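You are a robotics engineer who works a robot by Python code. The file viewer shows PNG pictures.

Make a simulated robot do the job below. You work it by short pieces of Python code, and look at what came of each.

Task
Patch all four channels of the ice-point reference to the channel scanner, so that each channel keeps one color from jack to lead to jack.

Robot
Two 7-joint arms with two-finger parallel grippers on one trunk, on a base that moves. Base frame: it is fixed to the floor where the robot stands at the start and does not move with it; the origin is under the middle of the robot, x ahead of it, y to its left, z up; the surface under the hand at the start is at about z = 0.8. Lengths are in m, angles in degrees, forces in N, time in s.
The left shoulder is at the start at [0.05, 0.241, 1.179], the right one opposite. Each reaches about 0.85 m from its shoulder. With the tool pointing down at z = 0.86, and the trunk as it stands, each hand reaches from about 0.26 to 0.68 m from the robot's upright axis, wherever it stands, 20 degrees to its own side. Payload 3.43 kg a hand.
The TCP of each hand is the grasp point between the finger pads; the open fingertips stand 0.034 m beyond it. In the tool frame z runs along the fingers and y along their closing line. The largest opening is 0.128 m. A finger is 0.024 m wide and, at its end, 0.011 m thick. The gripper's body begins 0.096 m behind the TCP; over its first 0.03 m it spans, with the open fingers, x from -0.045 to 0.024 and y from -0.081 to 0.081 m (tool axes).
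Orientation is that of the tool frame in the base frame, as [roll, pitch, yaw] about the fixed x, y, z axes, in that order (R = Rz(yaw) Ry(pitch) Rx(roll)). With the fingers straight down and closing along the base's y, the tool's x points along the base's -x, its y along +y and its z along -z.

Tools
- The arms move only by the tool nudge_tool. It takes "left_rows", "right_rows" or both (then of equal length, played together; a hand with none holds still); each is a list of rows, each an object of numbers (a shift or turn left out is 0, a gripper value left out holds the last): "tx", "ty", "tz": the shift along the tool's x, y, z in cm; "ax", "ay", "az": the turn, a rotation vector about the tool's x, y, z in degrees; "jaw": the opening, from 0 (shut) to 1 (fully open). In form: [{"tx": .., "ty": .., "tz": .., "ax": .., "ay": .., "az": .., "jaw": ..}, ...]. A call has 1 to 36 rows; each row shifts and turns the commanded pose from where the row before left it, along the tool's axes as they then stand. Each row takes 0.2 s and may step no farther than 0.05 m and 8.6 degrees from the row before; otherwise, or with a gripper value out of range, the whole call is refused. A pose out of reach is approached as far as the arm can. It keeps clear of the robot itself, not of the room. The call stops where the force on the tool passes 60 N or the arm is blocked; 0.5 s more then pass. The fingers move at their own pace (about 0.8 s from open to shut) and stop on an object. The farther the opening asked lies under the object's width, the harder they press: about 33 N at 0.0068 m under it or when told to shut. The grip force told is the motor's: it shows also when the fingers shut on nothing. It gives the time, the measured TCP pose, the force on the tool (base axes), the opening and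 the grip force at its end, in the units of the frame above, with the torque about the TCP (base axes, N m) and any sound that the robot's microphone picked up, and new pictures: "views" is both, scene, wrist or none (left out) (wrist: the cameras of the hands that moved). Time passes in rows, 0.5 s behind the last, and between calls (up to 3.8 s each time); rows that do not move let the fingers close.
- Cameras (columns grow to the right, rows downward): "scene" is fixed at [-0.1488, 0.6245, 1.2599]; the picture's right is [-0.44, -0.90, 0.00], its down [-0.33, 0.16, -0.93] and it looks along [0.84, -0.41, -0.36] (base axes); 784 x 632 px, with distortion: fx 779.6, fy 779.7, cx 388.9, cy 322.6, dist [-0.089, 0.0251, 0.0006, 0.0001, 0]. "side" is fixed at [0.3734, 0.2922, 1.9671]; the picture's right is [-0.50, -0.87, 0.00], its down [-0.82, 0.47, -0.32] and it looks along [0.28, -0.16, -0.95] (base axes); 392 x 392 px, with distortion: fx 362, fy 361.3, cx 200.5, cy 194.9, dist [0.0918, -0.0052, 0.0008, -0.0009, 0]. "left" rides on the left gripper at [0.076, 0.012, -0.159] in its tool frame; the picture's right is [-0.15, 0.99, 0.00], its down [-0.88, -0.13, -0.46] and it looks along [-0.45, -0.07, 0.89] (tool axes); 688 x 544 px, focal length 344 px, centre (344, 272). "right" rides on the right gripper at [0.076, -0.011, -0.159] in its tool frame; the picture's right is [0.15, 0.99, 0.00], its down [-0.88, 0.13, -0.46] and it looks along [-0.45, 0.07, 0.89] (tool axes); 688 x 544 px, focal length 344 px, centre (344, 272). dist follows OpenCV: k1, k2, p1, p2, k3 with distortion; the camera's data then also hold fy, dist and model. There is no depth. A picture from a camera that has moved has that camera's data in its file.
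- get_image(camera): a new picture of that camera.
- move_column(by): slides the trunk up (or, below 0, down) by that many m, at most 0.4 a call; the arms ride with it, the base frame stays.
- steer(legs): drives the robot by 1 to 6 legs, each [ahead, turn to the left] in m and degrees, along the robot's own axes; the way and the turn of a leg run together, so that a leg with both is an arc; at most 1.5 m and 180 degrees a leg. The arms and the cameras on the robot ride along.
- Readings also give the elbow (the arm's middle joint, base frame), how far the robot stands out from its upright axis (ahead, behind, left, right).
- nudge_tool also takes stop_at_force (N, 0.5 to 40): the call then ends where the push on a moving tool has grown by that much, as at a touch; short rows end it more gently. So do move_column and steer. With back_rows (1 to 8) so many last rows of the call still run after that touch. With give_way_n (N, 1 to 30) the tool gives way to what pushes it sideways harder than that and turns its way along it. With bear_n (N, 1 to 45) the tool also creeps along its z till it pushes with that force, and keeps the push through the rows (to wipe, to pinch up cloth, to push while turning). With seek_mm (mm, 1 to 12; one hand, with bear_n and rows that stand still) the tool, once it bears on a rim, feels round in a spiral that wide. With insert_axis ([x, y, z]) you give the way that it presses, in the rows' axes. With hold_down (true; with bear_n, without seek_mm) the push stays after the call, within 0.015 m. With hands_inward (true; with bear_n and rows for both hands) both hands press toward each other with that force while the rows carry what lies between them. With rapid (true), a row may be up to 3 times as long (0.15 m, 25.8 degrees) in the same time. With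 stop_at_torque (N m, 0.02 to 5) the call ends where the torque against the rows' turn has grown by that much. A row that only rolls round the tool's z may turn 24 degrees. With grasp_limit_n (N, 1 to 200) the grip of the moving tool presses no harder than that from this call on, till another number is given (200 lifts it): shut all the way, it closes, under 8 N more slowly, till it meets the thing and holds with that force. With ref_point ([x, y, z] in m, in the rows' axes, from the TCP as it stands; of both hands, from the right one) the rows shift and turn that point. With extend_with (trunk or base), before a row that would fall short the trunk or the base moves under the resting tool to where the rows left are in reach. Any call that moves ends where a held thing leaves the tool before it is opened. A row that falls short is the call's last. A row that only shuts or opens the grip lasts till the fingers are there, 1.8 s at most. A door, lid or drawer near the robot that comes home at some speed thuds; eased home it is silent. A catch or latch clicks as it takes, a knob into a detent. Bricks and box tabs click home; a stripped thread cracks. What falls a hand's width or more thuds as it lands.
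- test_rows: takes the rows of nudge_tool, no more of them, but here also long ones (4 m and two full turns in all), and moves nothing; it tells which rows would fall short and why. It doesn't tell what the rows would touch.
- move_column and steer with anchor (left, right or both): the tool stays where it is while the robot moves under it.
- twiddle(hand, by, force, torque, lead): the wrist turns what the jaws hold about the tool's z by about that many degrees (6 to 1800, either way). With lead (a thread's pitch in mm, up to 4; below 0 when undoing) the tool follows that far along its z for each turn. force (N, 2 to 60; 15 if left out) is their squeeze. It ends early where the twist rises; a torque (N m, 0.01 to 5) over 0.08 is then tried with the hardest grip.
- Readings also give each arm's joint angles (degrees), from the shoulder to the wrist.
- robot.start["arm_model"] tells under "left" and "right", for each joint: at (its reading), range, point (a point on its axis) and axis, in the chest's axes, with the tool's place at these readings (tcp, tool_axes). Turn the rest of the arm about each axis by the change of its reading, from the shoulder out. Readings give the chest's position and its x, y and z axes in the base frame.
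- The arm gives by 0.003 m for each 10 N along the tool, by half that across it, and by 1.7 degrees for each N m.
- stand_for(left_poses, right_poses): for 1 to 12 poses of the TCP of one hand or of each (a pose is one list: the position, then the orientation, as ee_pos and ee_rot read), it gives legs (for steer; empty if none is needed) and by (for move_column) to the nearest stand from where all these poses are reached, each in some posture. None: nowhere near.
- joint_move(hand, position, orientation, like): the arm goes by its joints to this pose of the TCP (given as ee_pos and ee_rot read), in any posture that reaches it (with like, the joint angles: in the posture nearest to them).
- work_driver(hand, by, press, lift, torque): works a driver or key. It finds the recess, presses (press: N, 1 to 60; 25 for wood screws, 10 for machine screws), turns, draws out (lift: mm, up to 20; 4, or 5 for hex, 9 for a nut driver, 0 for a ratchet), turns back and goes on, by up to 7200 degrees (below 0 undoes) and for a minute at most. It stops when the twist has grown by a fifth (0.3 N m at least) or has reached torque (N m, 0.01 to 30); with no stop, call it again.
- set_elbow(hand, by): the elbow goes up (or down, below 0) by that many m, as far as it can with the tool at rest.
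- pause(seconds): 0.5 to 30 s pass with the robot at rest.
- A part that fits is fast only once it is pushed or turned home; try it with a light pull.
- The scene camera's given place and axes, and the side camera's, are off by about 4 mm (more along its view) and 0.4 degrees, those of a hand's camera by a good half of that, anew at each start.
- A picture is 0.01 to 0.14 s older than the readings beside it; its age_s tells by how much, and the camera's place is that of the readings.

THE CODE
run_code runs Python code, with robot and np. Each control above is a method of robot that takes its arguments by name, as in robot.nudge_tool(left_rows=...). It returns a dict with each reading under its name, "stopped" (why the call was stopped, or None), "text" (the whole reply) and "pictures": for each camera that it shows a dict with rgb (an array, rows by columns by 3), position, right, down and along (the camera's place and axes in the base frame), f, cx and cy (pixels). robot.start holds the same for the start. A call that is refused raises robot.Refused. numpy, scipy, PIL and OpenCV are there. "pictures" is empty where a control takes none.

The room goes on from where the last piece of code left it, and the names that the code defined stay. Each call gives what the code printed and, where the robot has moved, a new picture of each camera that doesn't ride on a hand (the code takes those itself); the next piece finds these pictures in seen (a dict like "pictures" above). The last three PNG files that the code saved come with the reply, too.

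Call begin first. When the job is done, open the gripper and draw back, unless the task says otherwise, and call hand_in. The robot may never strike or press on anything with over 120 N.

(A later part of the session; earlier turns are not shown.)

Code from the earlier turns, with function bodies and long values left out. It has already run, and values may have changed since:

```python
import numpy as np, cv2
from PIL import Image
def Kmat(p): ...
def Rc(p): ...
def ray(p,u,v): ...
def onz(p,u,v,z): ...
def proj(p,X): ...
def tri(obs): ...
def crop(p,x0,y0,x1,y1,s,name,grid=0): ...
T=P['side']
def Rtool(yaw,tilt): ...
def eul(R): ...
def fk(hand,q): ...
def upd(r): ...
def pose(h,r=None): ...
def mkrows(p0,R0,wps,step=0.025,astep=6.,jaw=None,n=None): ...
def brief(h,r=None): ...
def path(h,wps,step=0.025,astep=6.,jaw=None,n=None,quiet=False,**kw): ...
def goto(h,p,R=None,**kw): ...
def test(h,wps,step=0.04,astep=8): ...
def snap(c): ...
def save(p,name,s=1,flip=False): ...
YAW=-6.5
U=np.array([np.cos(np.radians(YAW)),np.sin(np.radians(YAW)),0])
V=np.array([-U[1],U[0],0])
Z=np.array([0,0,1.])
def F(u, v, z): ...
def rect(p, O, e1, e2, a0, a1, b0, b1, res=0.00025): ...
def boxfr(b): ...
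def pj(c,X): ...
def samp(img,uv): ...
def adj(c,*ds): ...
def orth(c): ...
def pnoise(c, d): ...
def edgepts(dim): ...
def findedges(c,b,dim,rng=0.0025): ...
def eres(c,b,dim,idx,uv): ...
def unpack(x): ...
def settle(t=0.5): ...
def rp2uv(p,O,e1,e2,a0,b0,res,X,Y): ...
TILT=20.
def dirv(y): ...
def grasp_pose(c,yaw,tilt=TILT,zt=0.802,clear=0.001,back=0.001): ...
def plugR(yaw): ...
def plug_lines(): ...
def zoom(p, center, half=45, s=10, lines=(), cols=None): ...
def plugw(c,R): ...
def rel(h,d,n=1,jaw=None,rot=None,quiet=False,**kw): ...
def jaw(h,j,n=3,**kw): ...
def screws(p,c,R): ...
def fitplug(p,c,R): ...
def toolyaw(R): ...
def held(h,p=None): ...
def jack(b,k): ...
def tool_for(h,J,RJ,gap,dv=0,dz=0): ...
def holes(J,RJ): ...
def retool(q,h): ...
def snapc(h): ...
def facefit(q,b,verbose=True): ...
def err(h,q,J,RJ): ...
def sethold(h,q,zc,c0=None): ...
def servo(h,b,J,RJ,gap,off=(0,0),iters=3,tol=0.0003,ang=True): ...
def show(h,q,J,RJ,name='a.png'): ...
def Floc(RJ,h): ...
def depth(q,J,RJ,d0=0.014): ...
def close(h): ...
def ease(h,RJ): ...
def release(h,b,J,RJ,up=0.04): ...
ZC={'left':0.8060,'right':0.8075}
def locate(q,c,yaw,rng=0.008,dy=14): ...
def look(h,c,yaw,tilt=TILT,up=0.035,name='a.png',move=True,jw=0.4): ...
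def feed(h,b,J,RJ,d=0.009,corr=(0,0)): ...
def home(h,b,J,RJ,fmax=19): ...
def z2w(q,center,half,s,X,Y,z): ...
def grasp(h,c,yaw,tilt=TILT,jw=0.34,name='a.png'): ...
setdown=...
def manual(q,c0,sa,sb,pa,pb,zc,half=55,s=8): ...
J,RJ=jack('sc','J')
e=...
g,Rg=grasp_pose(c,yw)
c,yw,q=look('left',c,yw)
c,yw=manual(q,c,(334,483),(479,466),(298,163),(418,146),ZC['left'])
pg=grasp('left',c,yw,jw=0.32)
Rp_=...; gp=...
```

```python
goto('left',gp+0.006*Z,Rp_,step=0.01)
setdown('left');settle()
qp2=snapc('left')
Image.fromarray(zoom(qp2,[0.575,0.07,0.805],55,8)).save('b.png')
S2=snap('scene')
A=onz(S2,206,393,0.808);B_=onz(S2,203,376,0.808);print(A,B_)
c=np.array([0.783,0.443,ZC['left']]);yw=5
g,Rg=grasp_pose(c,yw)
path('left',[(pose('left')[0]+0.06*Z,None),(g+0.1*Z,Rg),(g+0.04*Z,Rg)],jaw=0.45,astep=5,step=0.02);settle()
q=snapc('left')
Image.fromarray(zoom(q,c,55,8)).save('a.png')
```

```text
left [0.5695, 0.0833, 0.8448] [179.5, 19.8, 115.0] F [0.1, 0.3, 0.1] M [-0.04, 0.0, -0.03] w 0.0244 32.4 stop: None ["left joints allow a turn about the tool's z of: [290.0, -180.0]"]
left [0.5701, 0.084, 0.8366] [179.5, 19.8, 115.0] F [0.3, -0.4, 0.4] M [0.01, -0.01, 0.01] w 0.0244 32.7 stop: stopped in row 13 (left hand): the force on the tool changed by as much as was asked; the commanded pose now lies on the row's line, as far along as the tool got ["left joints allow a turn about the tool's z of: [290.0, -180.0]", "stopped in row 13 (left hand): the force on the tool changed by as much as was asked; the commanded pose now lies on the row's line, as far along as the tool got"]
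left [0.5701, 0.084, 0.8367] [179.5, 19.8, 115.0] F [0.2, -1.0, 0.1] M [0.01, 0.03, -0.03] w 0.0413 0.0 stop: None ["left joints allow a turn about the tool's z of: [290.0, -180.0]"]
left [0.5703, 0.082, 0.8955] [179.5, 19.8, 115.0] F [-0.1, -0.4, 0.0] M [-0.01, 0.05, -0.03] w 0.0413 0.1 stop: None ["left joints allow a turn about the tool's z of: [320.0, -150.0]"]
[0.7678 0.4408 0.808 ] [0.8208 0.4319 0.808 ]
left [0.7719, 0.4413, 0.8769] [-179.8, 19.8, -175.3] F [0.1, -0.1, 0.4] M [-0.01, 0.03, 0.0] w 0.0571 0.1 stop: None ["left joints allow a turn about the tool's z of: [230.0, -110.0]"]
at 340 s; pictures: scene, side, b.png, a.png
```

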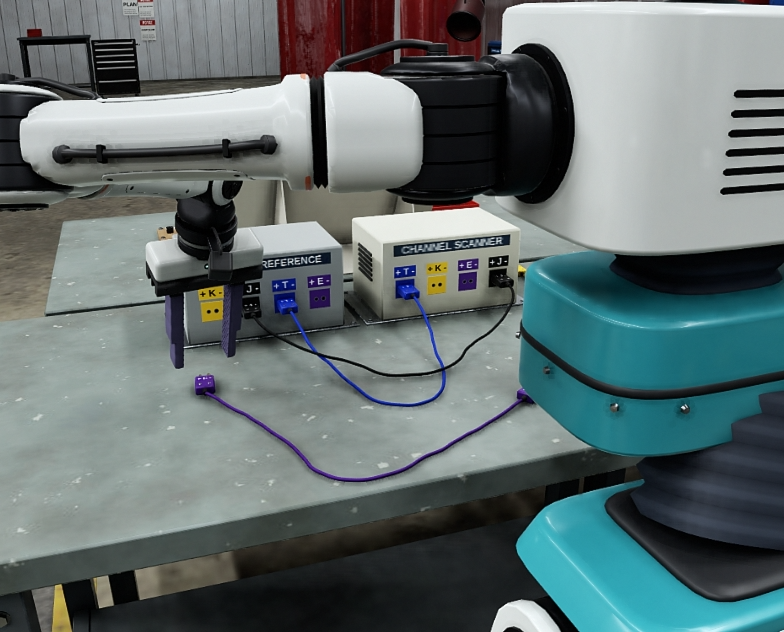

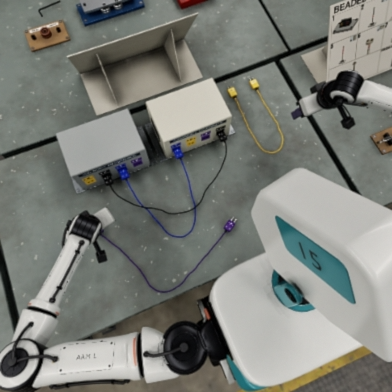

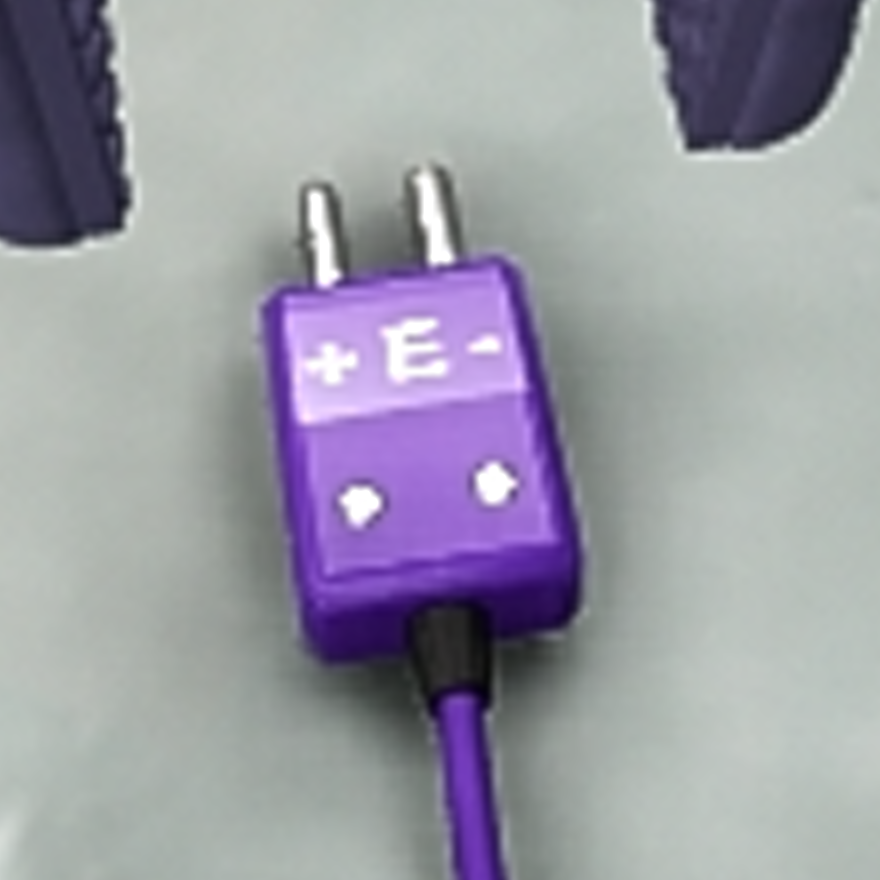

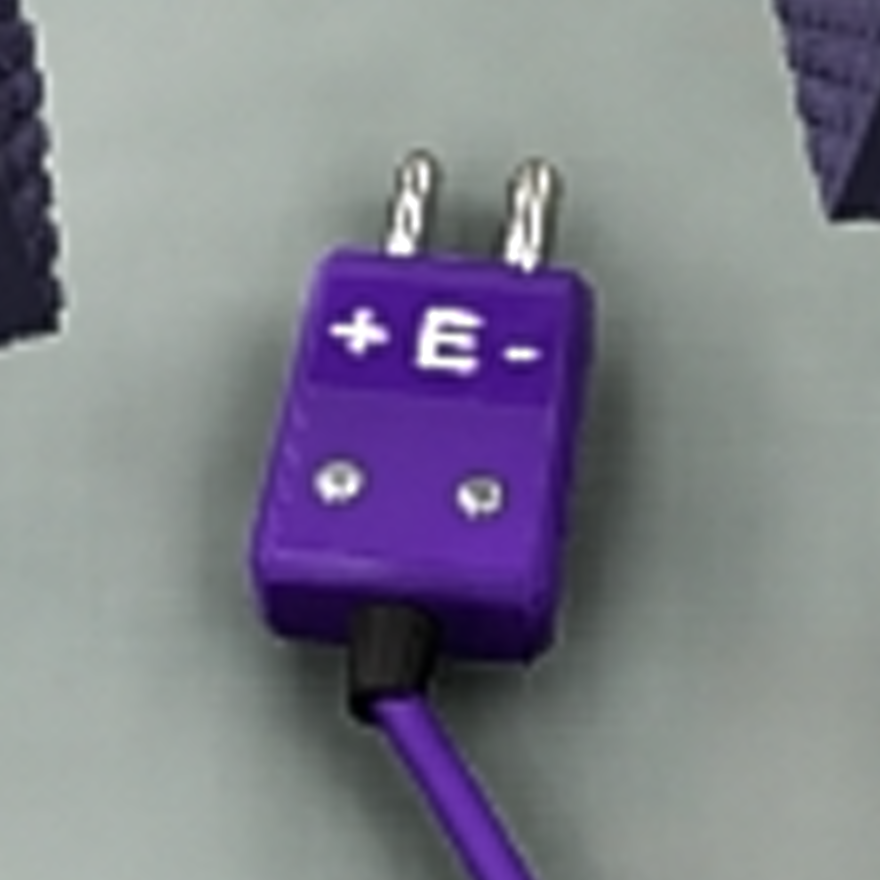

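```python
c,yw=manual(q,c,(338,481),(480,495),(421,154),(537,162),ZC['left'])
pg=grasp('left',c,yw,jw=0.32)
if pg is not None:
    J,RJ=jack('ref','E')
    t1,R1=tool_for('left',J,RJ,0.012)
    p0,R0=pose('left')
    w=[(p0+0.06*Z,R0),(np.array([0.82,0.38,1.0]),R1),(t1-0.02*U+0.12*Z,R1),(t1-0.02*U+0.03*Z,R1)]
    t=test('left',w+[(t1,R1),tool_for('left',J,RJ,-0.035)])
    if 'every row' in t['text']:
        path('left',w,step=0.012,astep=4);settle()
        save(snapc('left'),'b.png',1.5,True)
```

```text
[0.7816 0.4443 0.8048] -11.842291392616211 0.04134373314030417 0.011695276445031542 -0.1667593199262689
refit [-0.3  0.1  0. ] 11.73 0.3
left [0.77, 0.4467, 0.845] [-179.8, 19.7, 168.4] F [0.1, -0.3, -0.7] M [0.0, 0.02, -0.02] w 0.0413 0.0 stop: None ["left joints allow a turn about the tool's z of: [210.0, -140.0]"]
left [0.7695, 0.4479, 0.8368] [-179.8, 19.7, 168.4] F [0.4, -0.3, -0.1] M [-0.03, -0.02, 0.01] w 0.0413 0.0 stop: stopped in row 12 (left hand): the force on the tool changed by as much as was asked; the commanded pose now lies on the row's line, as far along as the tool got ["left joints allow a turn about the tool's z of: [210.0, -140.0]", "stopped in row 12 (left hand): the force on the tool changed by as much as was asked; the commanded pose now lies on the row's line, as far along as the tool got"]
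touch: cam tcp [0.7697 0.4477 0.8369] [0.7695 0.4479 0.8368]
left [0.7695, 0.4481, 0.8369] [-179.9, 19.8, 167.8] F [-0.1, -0.3, 0.3] M [0.02, -0.03, -0.01] w 0.0244 32.9 stop: None ["left joints allow a turn about the tool's z of: [210.0, -140.0]"]
hold [-1.91  1.08 35.11] screws 11.71 0.15
16 every row is in reach
left [0.8263, 0.243, 0.9142] [-179.7, 19.6, 173.9] F [-1.0, 0.9, 0.9] M [0.02, 0.02, -0.03] w 0.0244 33.0 stop: None ["left joints allow a turn about the tool's z of: [240.0, -110.0]"]
at 358 s; pictures: scene, side, a.png, b.png
```

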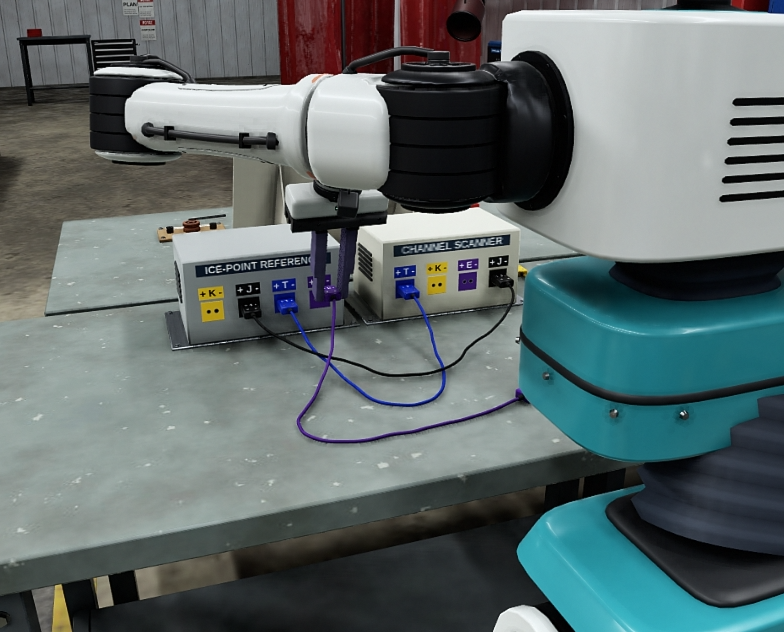

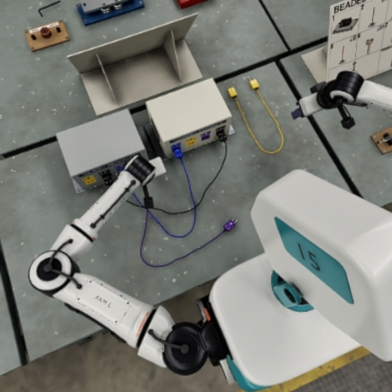

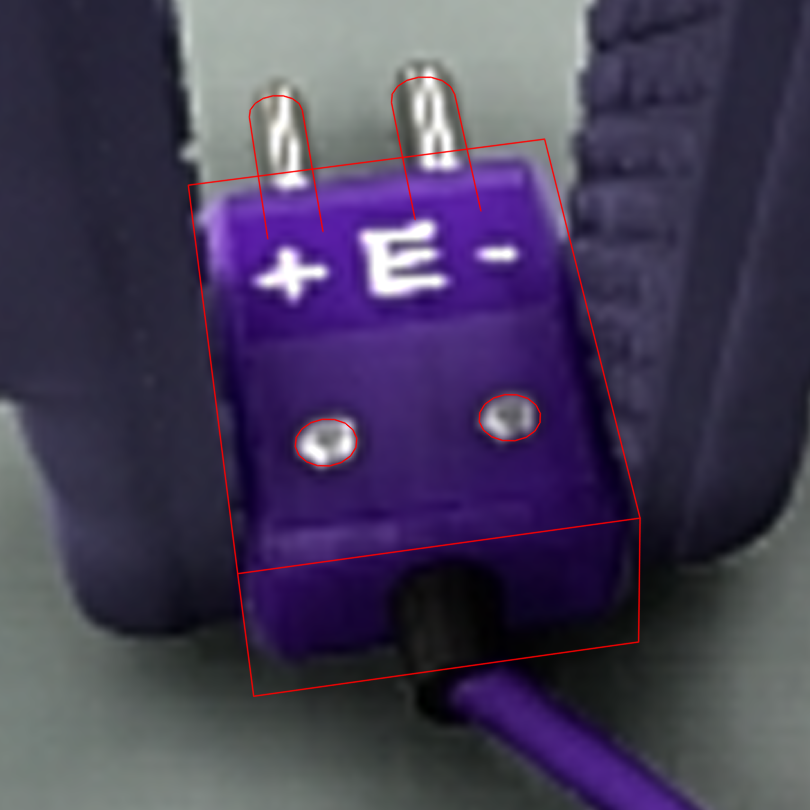

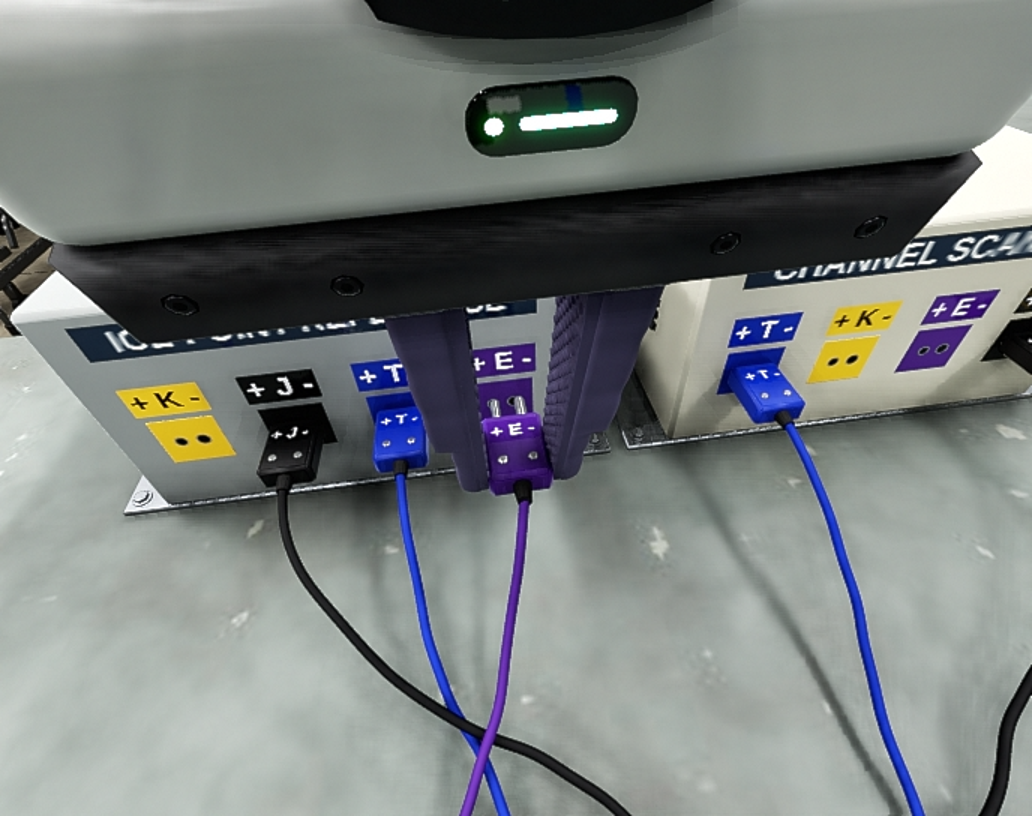

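```python
goto('left',t1,R1,step=0.008,stop_at_force=8);settle()
q=servo('left','ref',J,RJ,0.003,iters=3,tol=0.0005);show('left',q,J,RJ,'b.png')
e,a=err('left',q,J,RJ)
if np.abs(e[1:]).max()<0.001:
    q,e,f=feed('left','ref',J,RJ,corr=(-e[1],-e[2]))
    if e[0]>0.003: q,e,f=home('left','ref',J,RJ)
```

```text
left [0.8459, 0.2416, 0.8824] [-180.0, 20.0, 172.9] F [-0.2, 0.0, -0.7] M [0.01, 0.01, 0.01] w 0.0244 32.8 stop: None ["left joints allow a turn about the tool's z of: [230.0, -120.0]"]
fit [1.47 2.49 1.4 ] [ 0.03 -0.02 -0.05] inl 103 / 114
tip u,v,z mm [-10.69   1.51  -0.9 ] roll,pitch,yaw [ 0.09 -0.13 -0.47]
fit [ 0.59  1.92 -0.33] [-0.08  0.02 -0.04] inl 103 / 115
tip u,v,z mm [-3.82 -1.09 -0.06] roll,pitch,yaw [ 0.1  -0.11  0.02]
fit [ 0.38  1.37 -0.69] [-0.04  0.05 -0.11] inl 100 / 111
tip u,v,z mm [-3.27  0.53 -0.15] roll,pitch,yaw [ 0.07 -0.2   0.03]
fit [1.29 1.03 0.06] [-0.01  0.01 -0.1 ] inl 103 / 113
tip u,v,z mm [-2.4   0.05 -0.3 ] roll,pitch,yaw [ 0.1  -0.2   0.02]
tip u,v,z mm [-2.4   0.05 -0.3 ] roll,pitch,yaw [ 0.1  -0.2   0.02]
left [0.8635, 0.2393, 0.8855] [180.0, 19.8, 173.3] F [-3.3, -0.1, 0.8] M [0.01, 0.09, 0.02] w 0.0244 32.2 stop: None ["left joints allow a turn about the tool's z of: [230.0, -120.0]"]
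F uvz [-3.   0.5  0. ] M [-0.03  0.09  0.  ]
fit [-0.57  1.33  1.19] [-0.08 -0.04 -0.1 ] inl 99 / 116
tip u,v,z mm [5.85 0.37 0.57] roll,pitch,yaw [ 0.07  0.02 -0.02]
tip [7.82 0.47 0.4 ] F [-5.3 -0.4  0.5] pitch 0.18
tip [9.15 0.4  0.38] F [-8.8  0.2  1.7] pitch 0.36
tip [10.14  0.27  0.47] F [-11.    2.4   2.4] pitch 0.64
tip [13.92  0.13  0.39] F [-9.2  0.   0.2] pitch 0.59
tip [14.02  0.09  0.45] F [-14.8   0.5   0.9] pitch 0.86
tip [13.93  0.03  0.53] F [-19.7   0.6   2.5] pitch 1.04
left [0.8719, 0.2381, 0.8856] [-180.0, 18.6, 173.4] F [-18.7, 2.3, 2.6] M [0.05, 0.28, 0.0] w 0.0244 32.4 stop: None ["left joints allow a turn about the tool's z of: [230.0, -120.0]"]
plug depth mm 14.94 v -0.1 screws 11.99 0.9
at 375 s; pictures: scene, side, b.png, a.png
```

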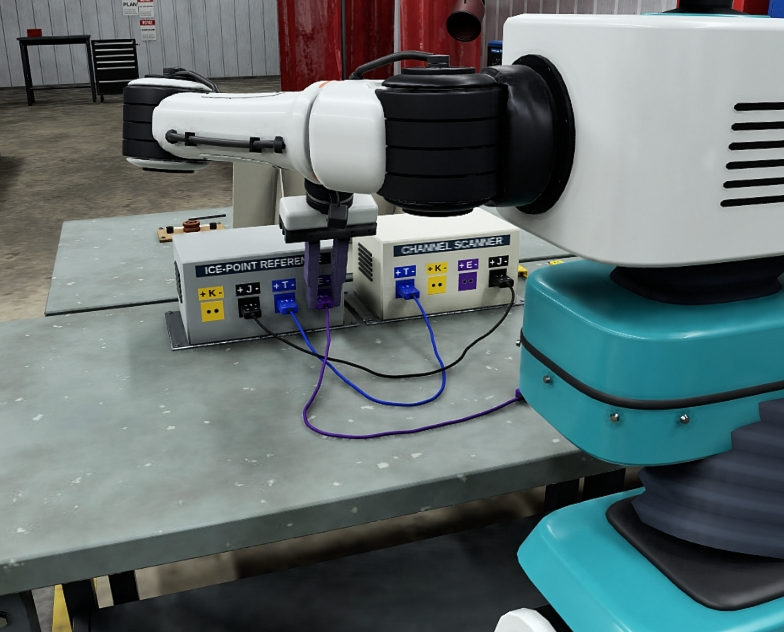

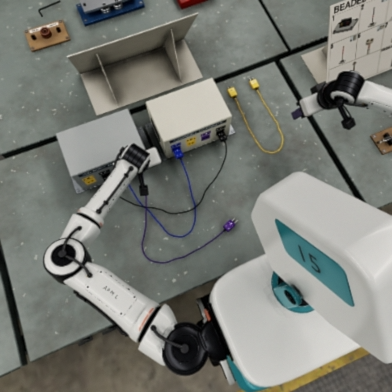

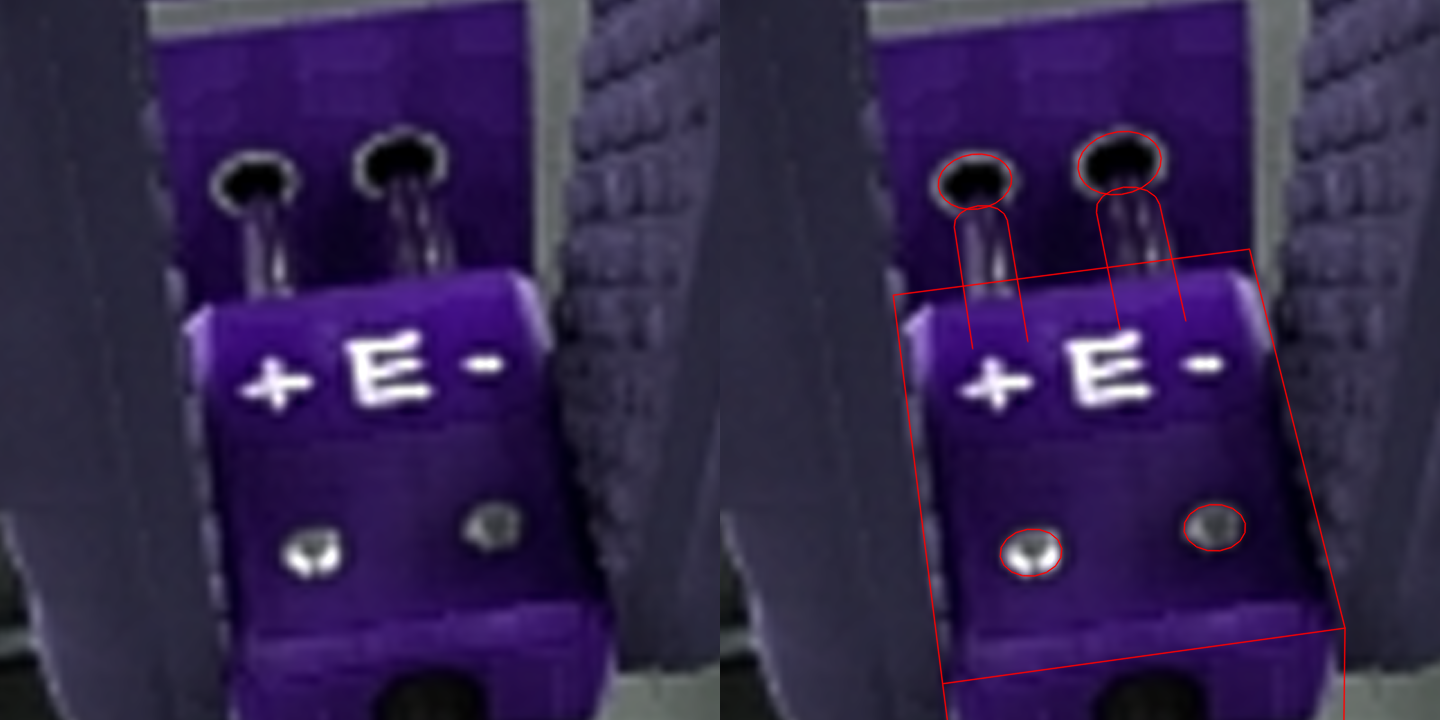

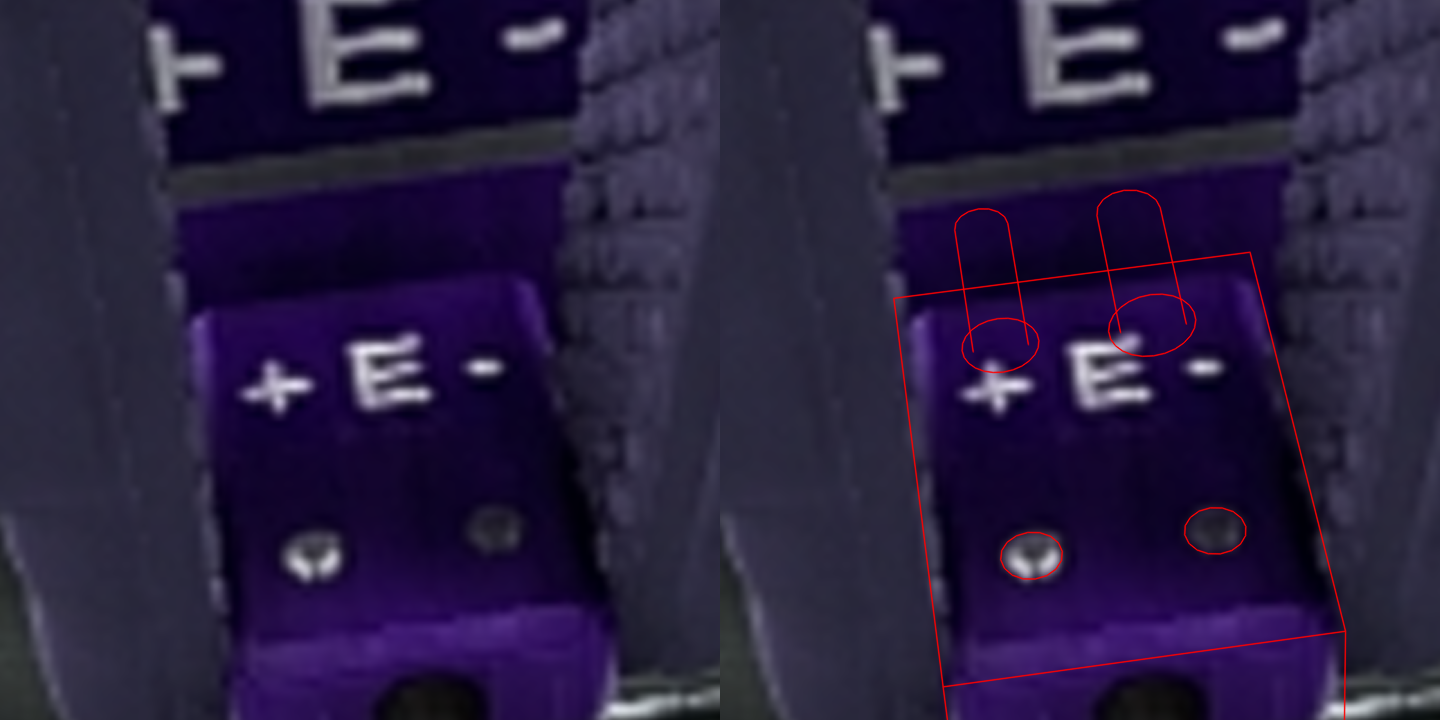

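```python
q=release('left','ref',J,RJ)
path('left',[(pose('left')[0]+0.04*Z-0.03*U,None),([0.76,0.44,0.99],Rtool(YAW,TILT))])
c,yw=manual(qp2,[0.575,0.07,0.805],(360,503),(494,485),(317,186),(427,168),ZC['left'])
c[2]=ZC['right'];g,Rg=grasp_pose(c,yw)
J,RJ=jack('sc','E')
t=test('right',[(g+0.12*Z,Rg),(g,Rg),(g+0.1*Z,Rg),tool_for('right',J,RJ,0.02),tool_for('right',J,RJ,-0.035)])
if 'every row' in t['text']:
    goto('right',g+0.12*Z,Rg,jaw=0.4,astep=5)
    goto('right',g+0.035*Z,Rg,step=0.02);settle()
    q=snapc('right')
    c,sp,d=fitplug(q,c,plugR(yw));print(c,sp,d)
    Image.fromarray(zoom(q,c,55,8,plugw(c,plugR(yw)))).save('a.png')
```

```text
F uvz [-2.   0.2 -1.2] M [ 0.    0.13 -0.02]
left [0.8716, 0.2382, 0.8858] [-179.9, 19.5, 173.2] F [-0.5, 0.0, 0.0] M [-0.01, 0.02, -0.02] w 0.0341 0.1 stop: None ["left joints allow a turn about the tool's z of: [230.0, -120.0]"]
plug depth mm 14.51 v 0.19 screws 11.62 0.8
left [0.8643, 0.2402, 0.9249] [-179.8, 19.5, 173.3] F [0.1, -0.8, 0.0] M [0.01, 0.01, -0.04] w 0.0341 0.0 stop: None ["left joints allow a turn about the tool's z of: [230.0, -120.0]"]
plug depth mm 14.56 v 0.13 screws 12.21 0.6
left [0.7597, 0.4402, 0.9892] [-179.7, 20.1, 173.8] F [-0.8, -0.7, 0.1] M [0.02, 0.04, 0.02] w 0.0341 0.2 stop: None ["left joints allow a turn about the tool's z of: [210.0, -130.0]"]
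[0.5765 0.0721 0.8048] -65.47374714507552 0.04060853975057625 0.011809004824071647 0.4462582525230757
27 every row is in reach
right [0.5696, 0.0831, 0.9588] [-179.9, 20.2, 114.8] F [0.1, -0.5, 0.4] M [0.01, 0.02, 0.0] w 0.0511 0.1 stop: None ["right joints allow a turn about the tool's z of: [180.0, -160.0]"]
right [0.5716, 0.0852, 0.8748] [-179.8, 20.1, 114.3] F [0.3, 0.0, -0.3] M [-0.02, 0.03, -0.02] w 0.0511 0.0 stop: None ["right joints allow a turn about the tool's z of: [180.0, -160.0]"]
[0.5761 0.0739 0.8075] 0.01192968653175456 -10.522967180696673
at 391 s; pictures: scene, side, a.png
```

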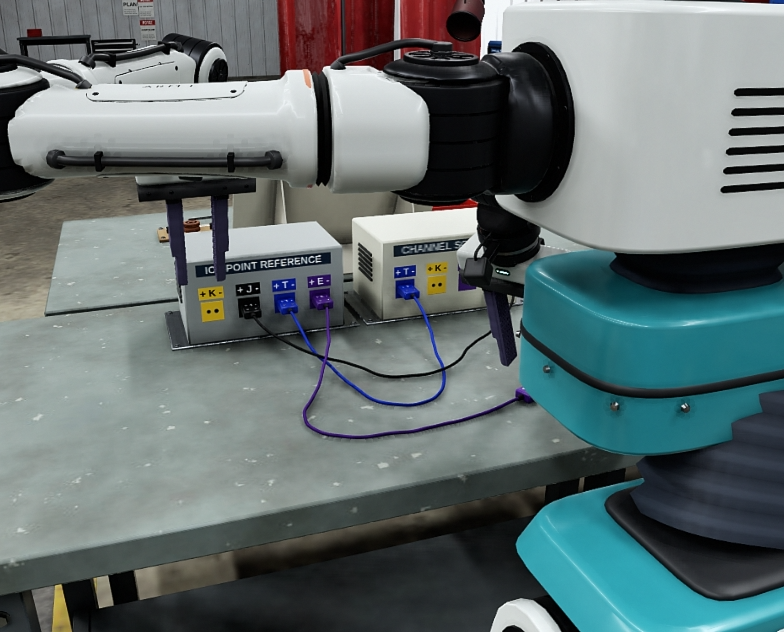

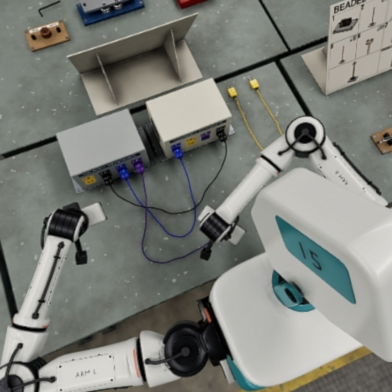

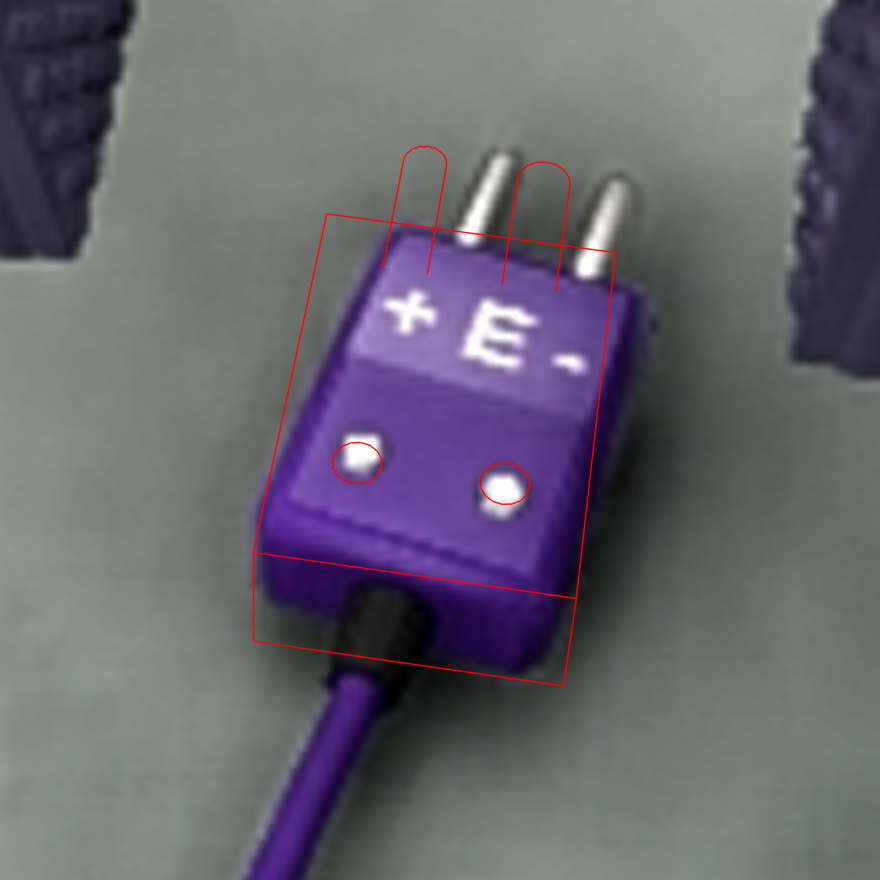

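```python
c,yw=manual(q,c,(360,453),(502,495),(504,155),(620,182),ZC['right'])
g,Rg=grasp_pose(c,yw)
t=test('right',[(g,Rg),(g+0.1*Z,Rg)])
pg=grasp('right',c,yw,jw=0.32) if 'every row' in t['text'] else None
if pg is not None:
    t1,R1=tool_for('right',J,RJ,0.012)
    p0,R0=pose('right')
    w=[(p0+0.06*Z,R0),(np.array([0.64,0.0,1.02]),Rtool(-45,TILT)),(t1-0.03*U+0.12*Z,R1),(t1-0.02*U+0.03*Z,R1)]
    t=test('right',w+[(t1,R1),tool_for('right',J,RJ,-0.035)])
    if 'every row' in t['text']:
        path('right',w,step=0.012,astep=4);settle()
        save(snapc('right'),'b.png',1.5,True)
```

```text
[0.5748 0.0734 0.8075] -75.41724071278729 0.04068553934189282 0.011929948124807606 -0.5761908262915363
5 every row is in reach
refit [ 1.5 -1.1  0. ] 11.93 -0.7
right [0.5724, 0.083, 0.8432] [179.9, 20.0, 104.2] F [0.6, -0.7, 0.1] M [0.0, 0.02, -0.02] w 0.0413 0.1 stop: None ["right joints allow a turn about the tool's z of: [180.0, -170.0]"]
right [0.5728, 0.0843, 0.8358] [179.9, 20.0, 104.2] F [0.1, 0.1, 1.0] M [0.01, 0.03, 0.01] w 0.0413 0.1 stop: stopped in row 9 (right hand): the force on the tool changed by as much as was asked; the commanded pose now lies on the row's line, as far along as the tool got ["right joints allow a turn about the tool's z of: [180.0, -170.0]", "stopped in row 9 (right hand): the force on the tool changed by as much as was asked; the commanded pose now lies on the row's line, as far along as the tool got"]
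touch: cam tcp [0.5724 0.0831 0.8345] [0.5728 0.0842 0.8358]
right [0.5728, 0.0841, 0.8358] [179.9, 20.0, 104.2] F [0.6, -0.2, -0.2] M [0.03, -0.03, -0.02] w 0.024 32.5 stop: None ["right joints allow a turn about the tool's z of: [180.0, -170.0]"]
hold [ 0.01 -0.36 30.29] screws 11.83 -0.05
18 every row is in reach
right [0.7982, -0.0011, 0.9131] [179.9, 19.6, 173.4] F [0.1, -0.3, -0.1] M [0.02, -0.01, -0.03] w 0.0244 32.8 stop: None ["right joints allow a turn about the tool's z of: [310.0, -70.0]"]
at 409 s; pictures: scene, side, a.png, b.png
```

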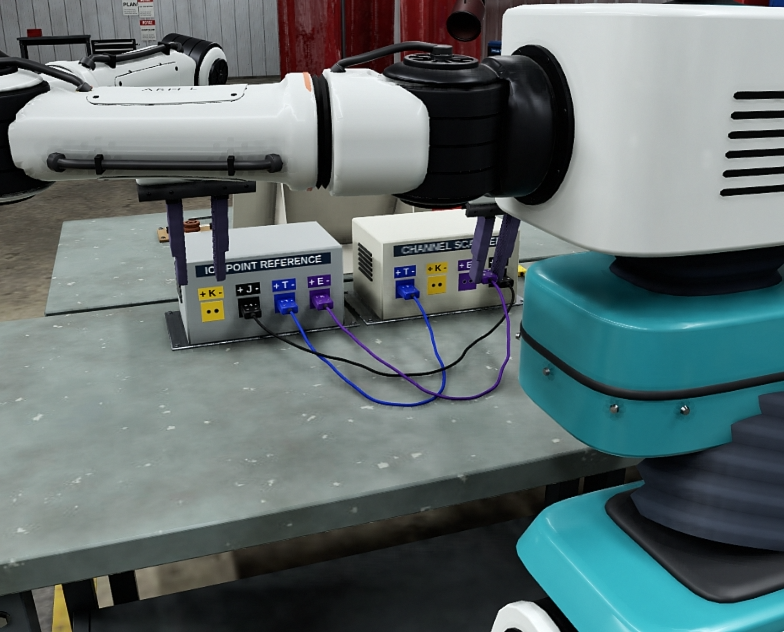

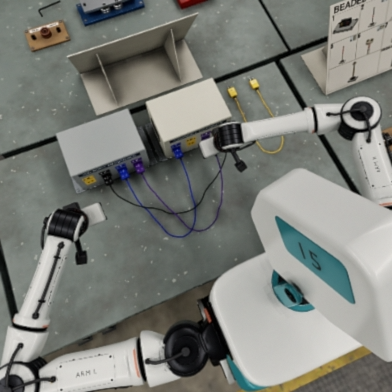

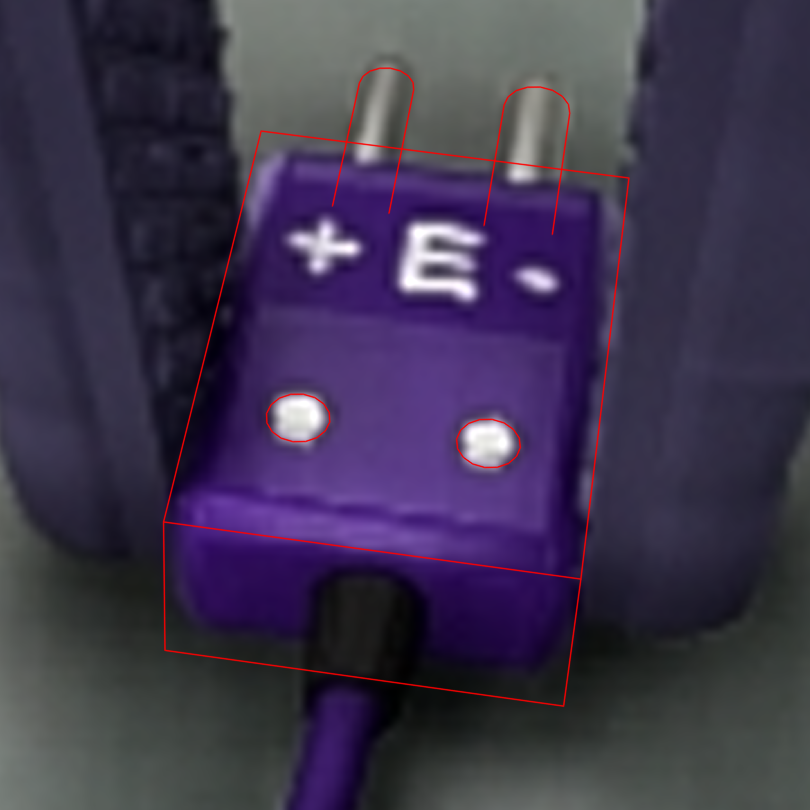

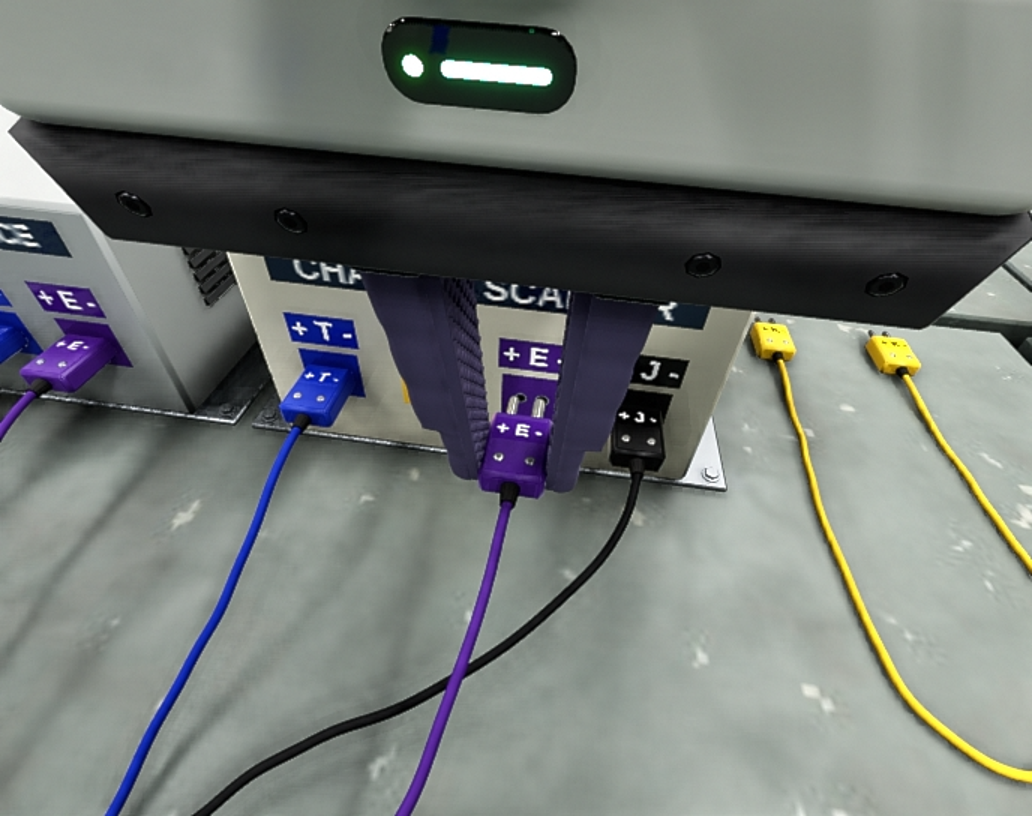

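```python
goto('right',t1,R1,step=0.008,stop_at_force=8);settle()
q=servo('right','sc',J,RJ,0.003,iters=3,tol=0.0005);show('right',q,J,RJ,'b.png')
e,a=err('right',q,J,RJ)
if np.abs(e[1:]).max()<0.001:
    q,e,f=feed('right','sc',J,RJ,corr=(-e[1],-e[2]))
    if e[0]>0.003: q,e,f=home('right','sc',J,RJ)
```

```text
right [0.8183, -0.0017, 0.8833] [179.9, 19.6, 173.4] F [-0.5, -0.7, -0.7] M [0.03, -0.01, 0.01] w 0.0242 32.5 stop: None ["right joints allow a turn about the tool's z of: [310.0, -70.0]"]
fit [ 0.05  0.15 -1.38] [-0.03 -0.05  0.05] inl 81 / 89
tip u,v,z mm [-12.59   1.27  -1.59] roll,pitch,yaw [-0.01  0.25  0.11]
fit [-0.57  0.35 -1.64] [-0.07  0.03 -0.06] inl 84 / 89
tip u,v,z mm [-3.13 -0.45 -0.14] roll,pitch,yaw [-0.01  0.23  0.1 ]
tip u,v,z mm [-3.13 -0.45 -0.14] roll,pitch,yaw [-0.01  0.23  0.1 ]
right [0.8333, -0.0046, 0.8854] [179.8, 19.3, 173.4] F [-3.7, 2.1, 0.3] M [0.05, 0.09, 0.09] w 0.0242 33.1 stop: None ["right joints allow a turn about the tool's z of: [310.0, -60.0]"]
F uvz [-4.   0.2 -0.1] M [0.03 0.05 0.03]
fit [-0.39  1.54 -0.82] [ 0.01 -0.03  0.01] inl 87 / 98
tip u,v,z mm [4.16 0.   0.11] roll,pitch,yaw [0.11 0.46 0.21]
tip [7.18 0.07 0.12] F [-3.1  0.7  0. ] pitch 0.36
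tip [8.6  0.07 0.12] F [-5.4 -0.5  0.7] pitch 0.63
tip [9.58 0.09 0.12] F [-9.1  0.5  1.2] pitch 0.84
tip [12.76  0.25  0.15] F [-7.9  0.5  1.3] pitch 0.82
tip [14.37  0.22  0.11] F [-9.9 -1.   2.5] pitch 0.84
tip [14.39  0.23  0.09] F [-15.9  -2.3   3.2] pitch 1.08
tip [14.35  0.19  0.06] F [-22.9  -0.7   1.5] pitch 1.55
right [0.8447, -0.0068, 0.8852] [-180.0, 18.2, 173.5] F [-21.9, 0.1, 1.8] M [0.01, 0.34, -0.02] w 0.0242 32.4 stop: None ["right joints allow a turn about the tool's z of: [310.0, -60.0]"]
plug depth mm 15.07 v 0.19 screws 11.96 0.3
at 425 s; pictures: scene, side, b.png, a.png
```

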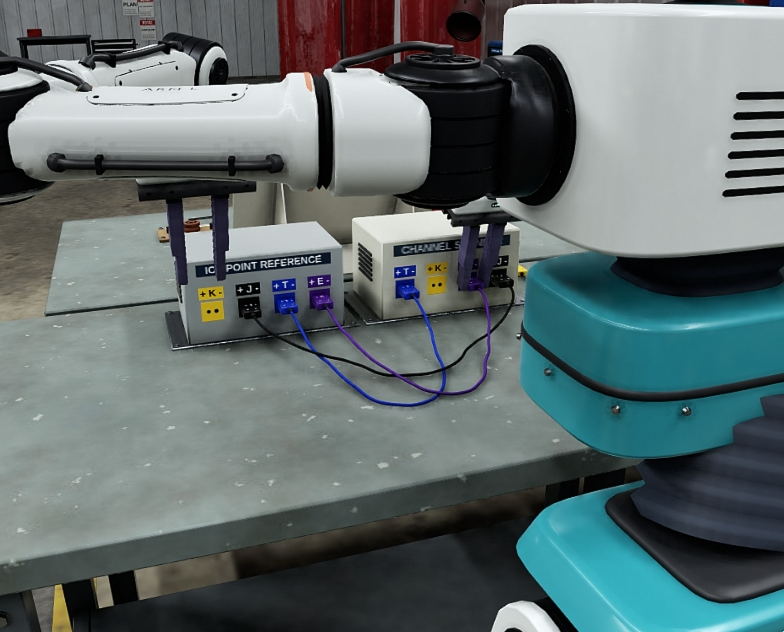

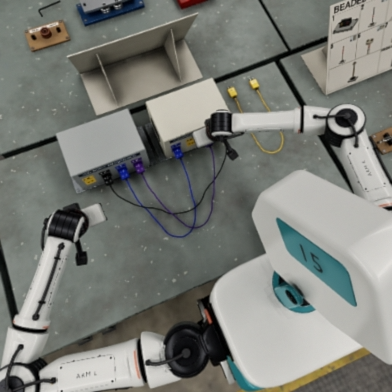

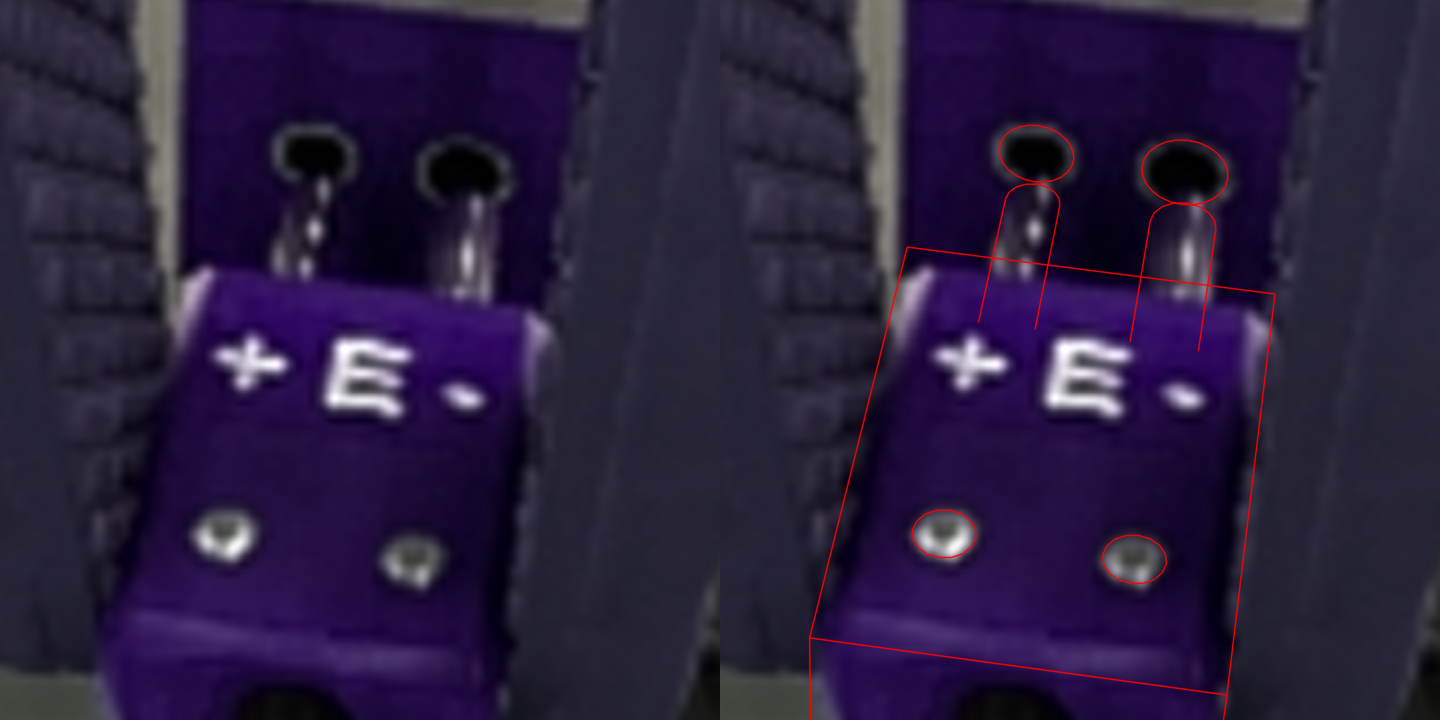

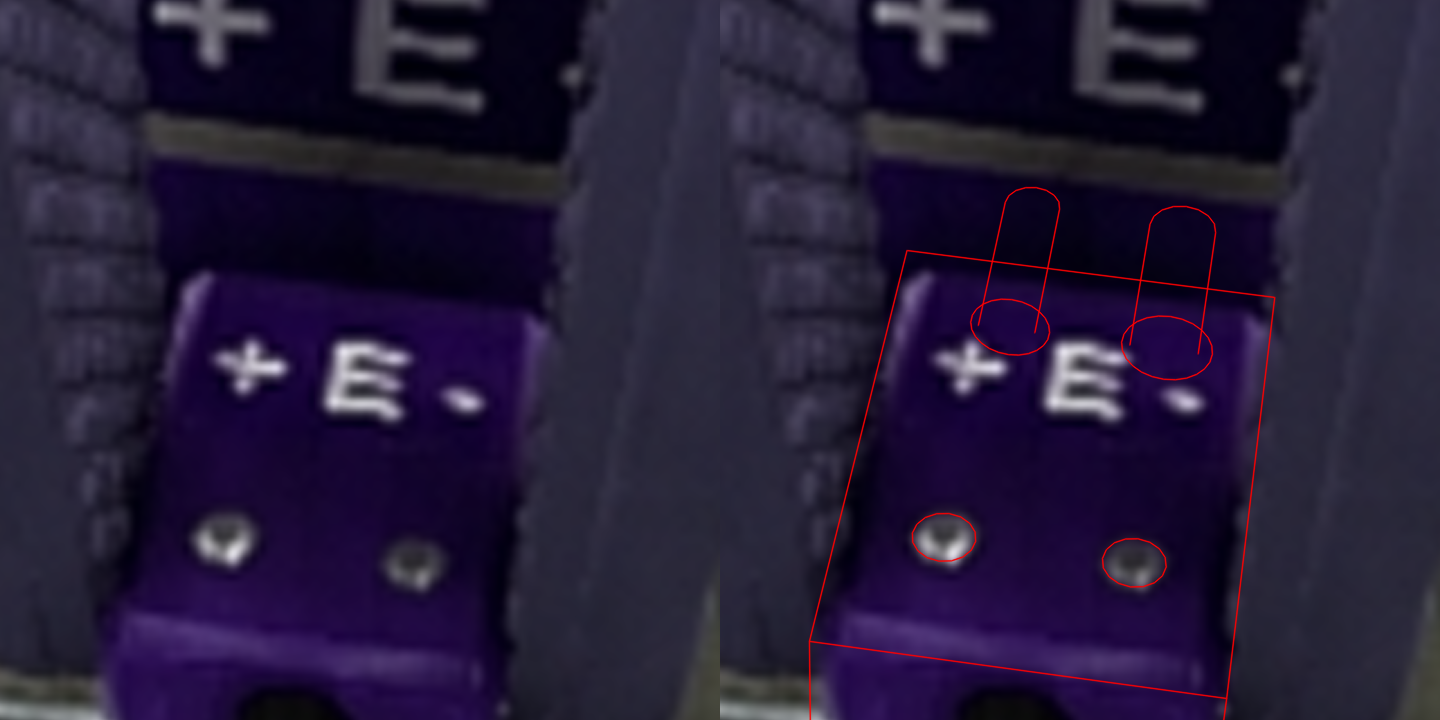

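```python
q=release('right','sc',J,RJ)
path('right',[(pose('right')[0]+0.05*Z-0.03*U,None),([0.82,-0.24,0.96],Rtool(0,35))],jaw=0.5);settle()
q=snapc('right');save(q,'a.png',2,True);qy=q
for uv in[(232,92),(254,84),(200,229),(186,236),(212,210)]:
    X=onz(T,*uv,0.808);print(uv,X,(X-F(0,0,0))@U,(X-F(0,0,0))@V)
for c in([0.99,-0.2],[0.985,-0.29]):
    for tl in(30,35,40):
        g,Rg=grasp_pose(c,0,tl);test('right',[(g+0.05*Z,Rg),(g,Rg)])
```

```text
F uvz [-2.1  1.3 -3.2] M [0.02 0.08 0.02]
right [0.8442, -0.0069, 0.8852] [-180.0, 19.6, 173.5] F [0.5, 0.3, 0.1] M [-0.01, 0.01, 0.02] w 0.0342 0.1 stop: None ["right joints allow a turn about the tool's z of: [310.0, -60.0]"]
plug depth mm 14.41 v 0.1 screws 11.79 0.4
right [0.8353, -0.0064, 0.9264] [-180.0, 19.9, 173.4] F [0.3, 0.4, 1.0] M [-0.01, 0.0, 0.02] w 0.0342 0.1 stop: None ["right joints allow a turn about the tool's z of: [310.0, -60.0]"]
plug depth mm 14.42 v 0.08 screws 12.06 0.8
right [0.8203, -0.2415, 0.9575] [179.6, 35.0, 179.5] F [-0.3, 0.9, 0.5] M [-0.06, 0.01, -0.02] w 0.0644 0.1 stop: None ["right joints allow a turn about the tool's z of: [310.0, -40.0]"]
(232, 92) [ 1.0083 -0.2051  0.808 ] 0.15401710380773764 -0.35089025409205143
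(254, 84) [ 0.9967 -0.2939  0.808 ] 0.1525785920284681 -0.44046205457806614
(200, 229) [0.6134 0.157  0.808 ] -0.2793265161287611 -0.035812846214252965
(186, 236) [0.6158 0.2081 0.808 ] -0.28275935495469995 0.015166427108219594
(212, 210) [0.6499 0.0902 0.808 ] -0.2354936538747439 -0.09810561956597288
7 every row is in reach
7 every row is in reach
7 every row is in reach
7 right hand would fall short: row 6, 7 (row 6: joint 7 at its end (1 is at the shoulder); short by 0.008 m and 0.0 degrees; another posture of the arm reaches the last pose; with extend_with the robot looks for a place from which the rows are in reach)
7 every row is in reach
7 every row is in reach
at 436 s; pictures: scene, side, a.png
```

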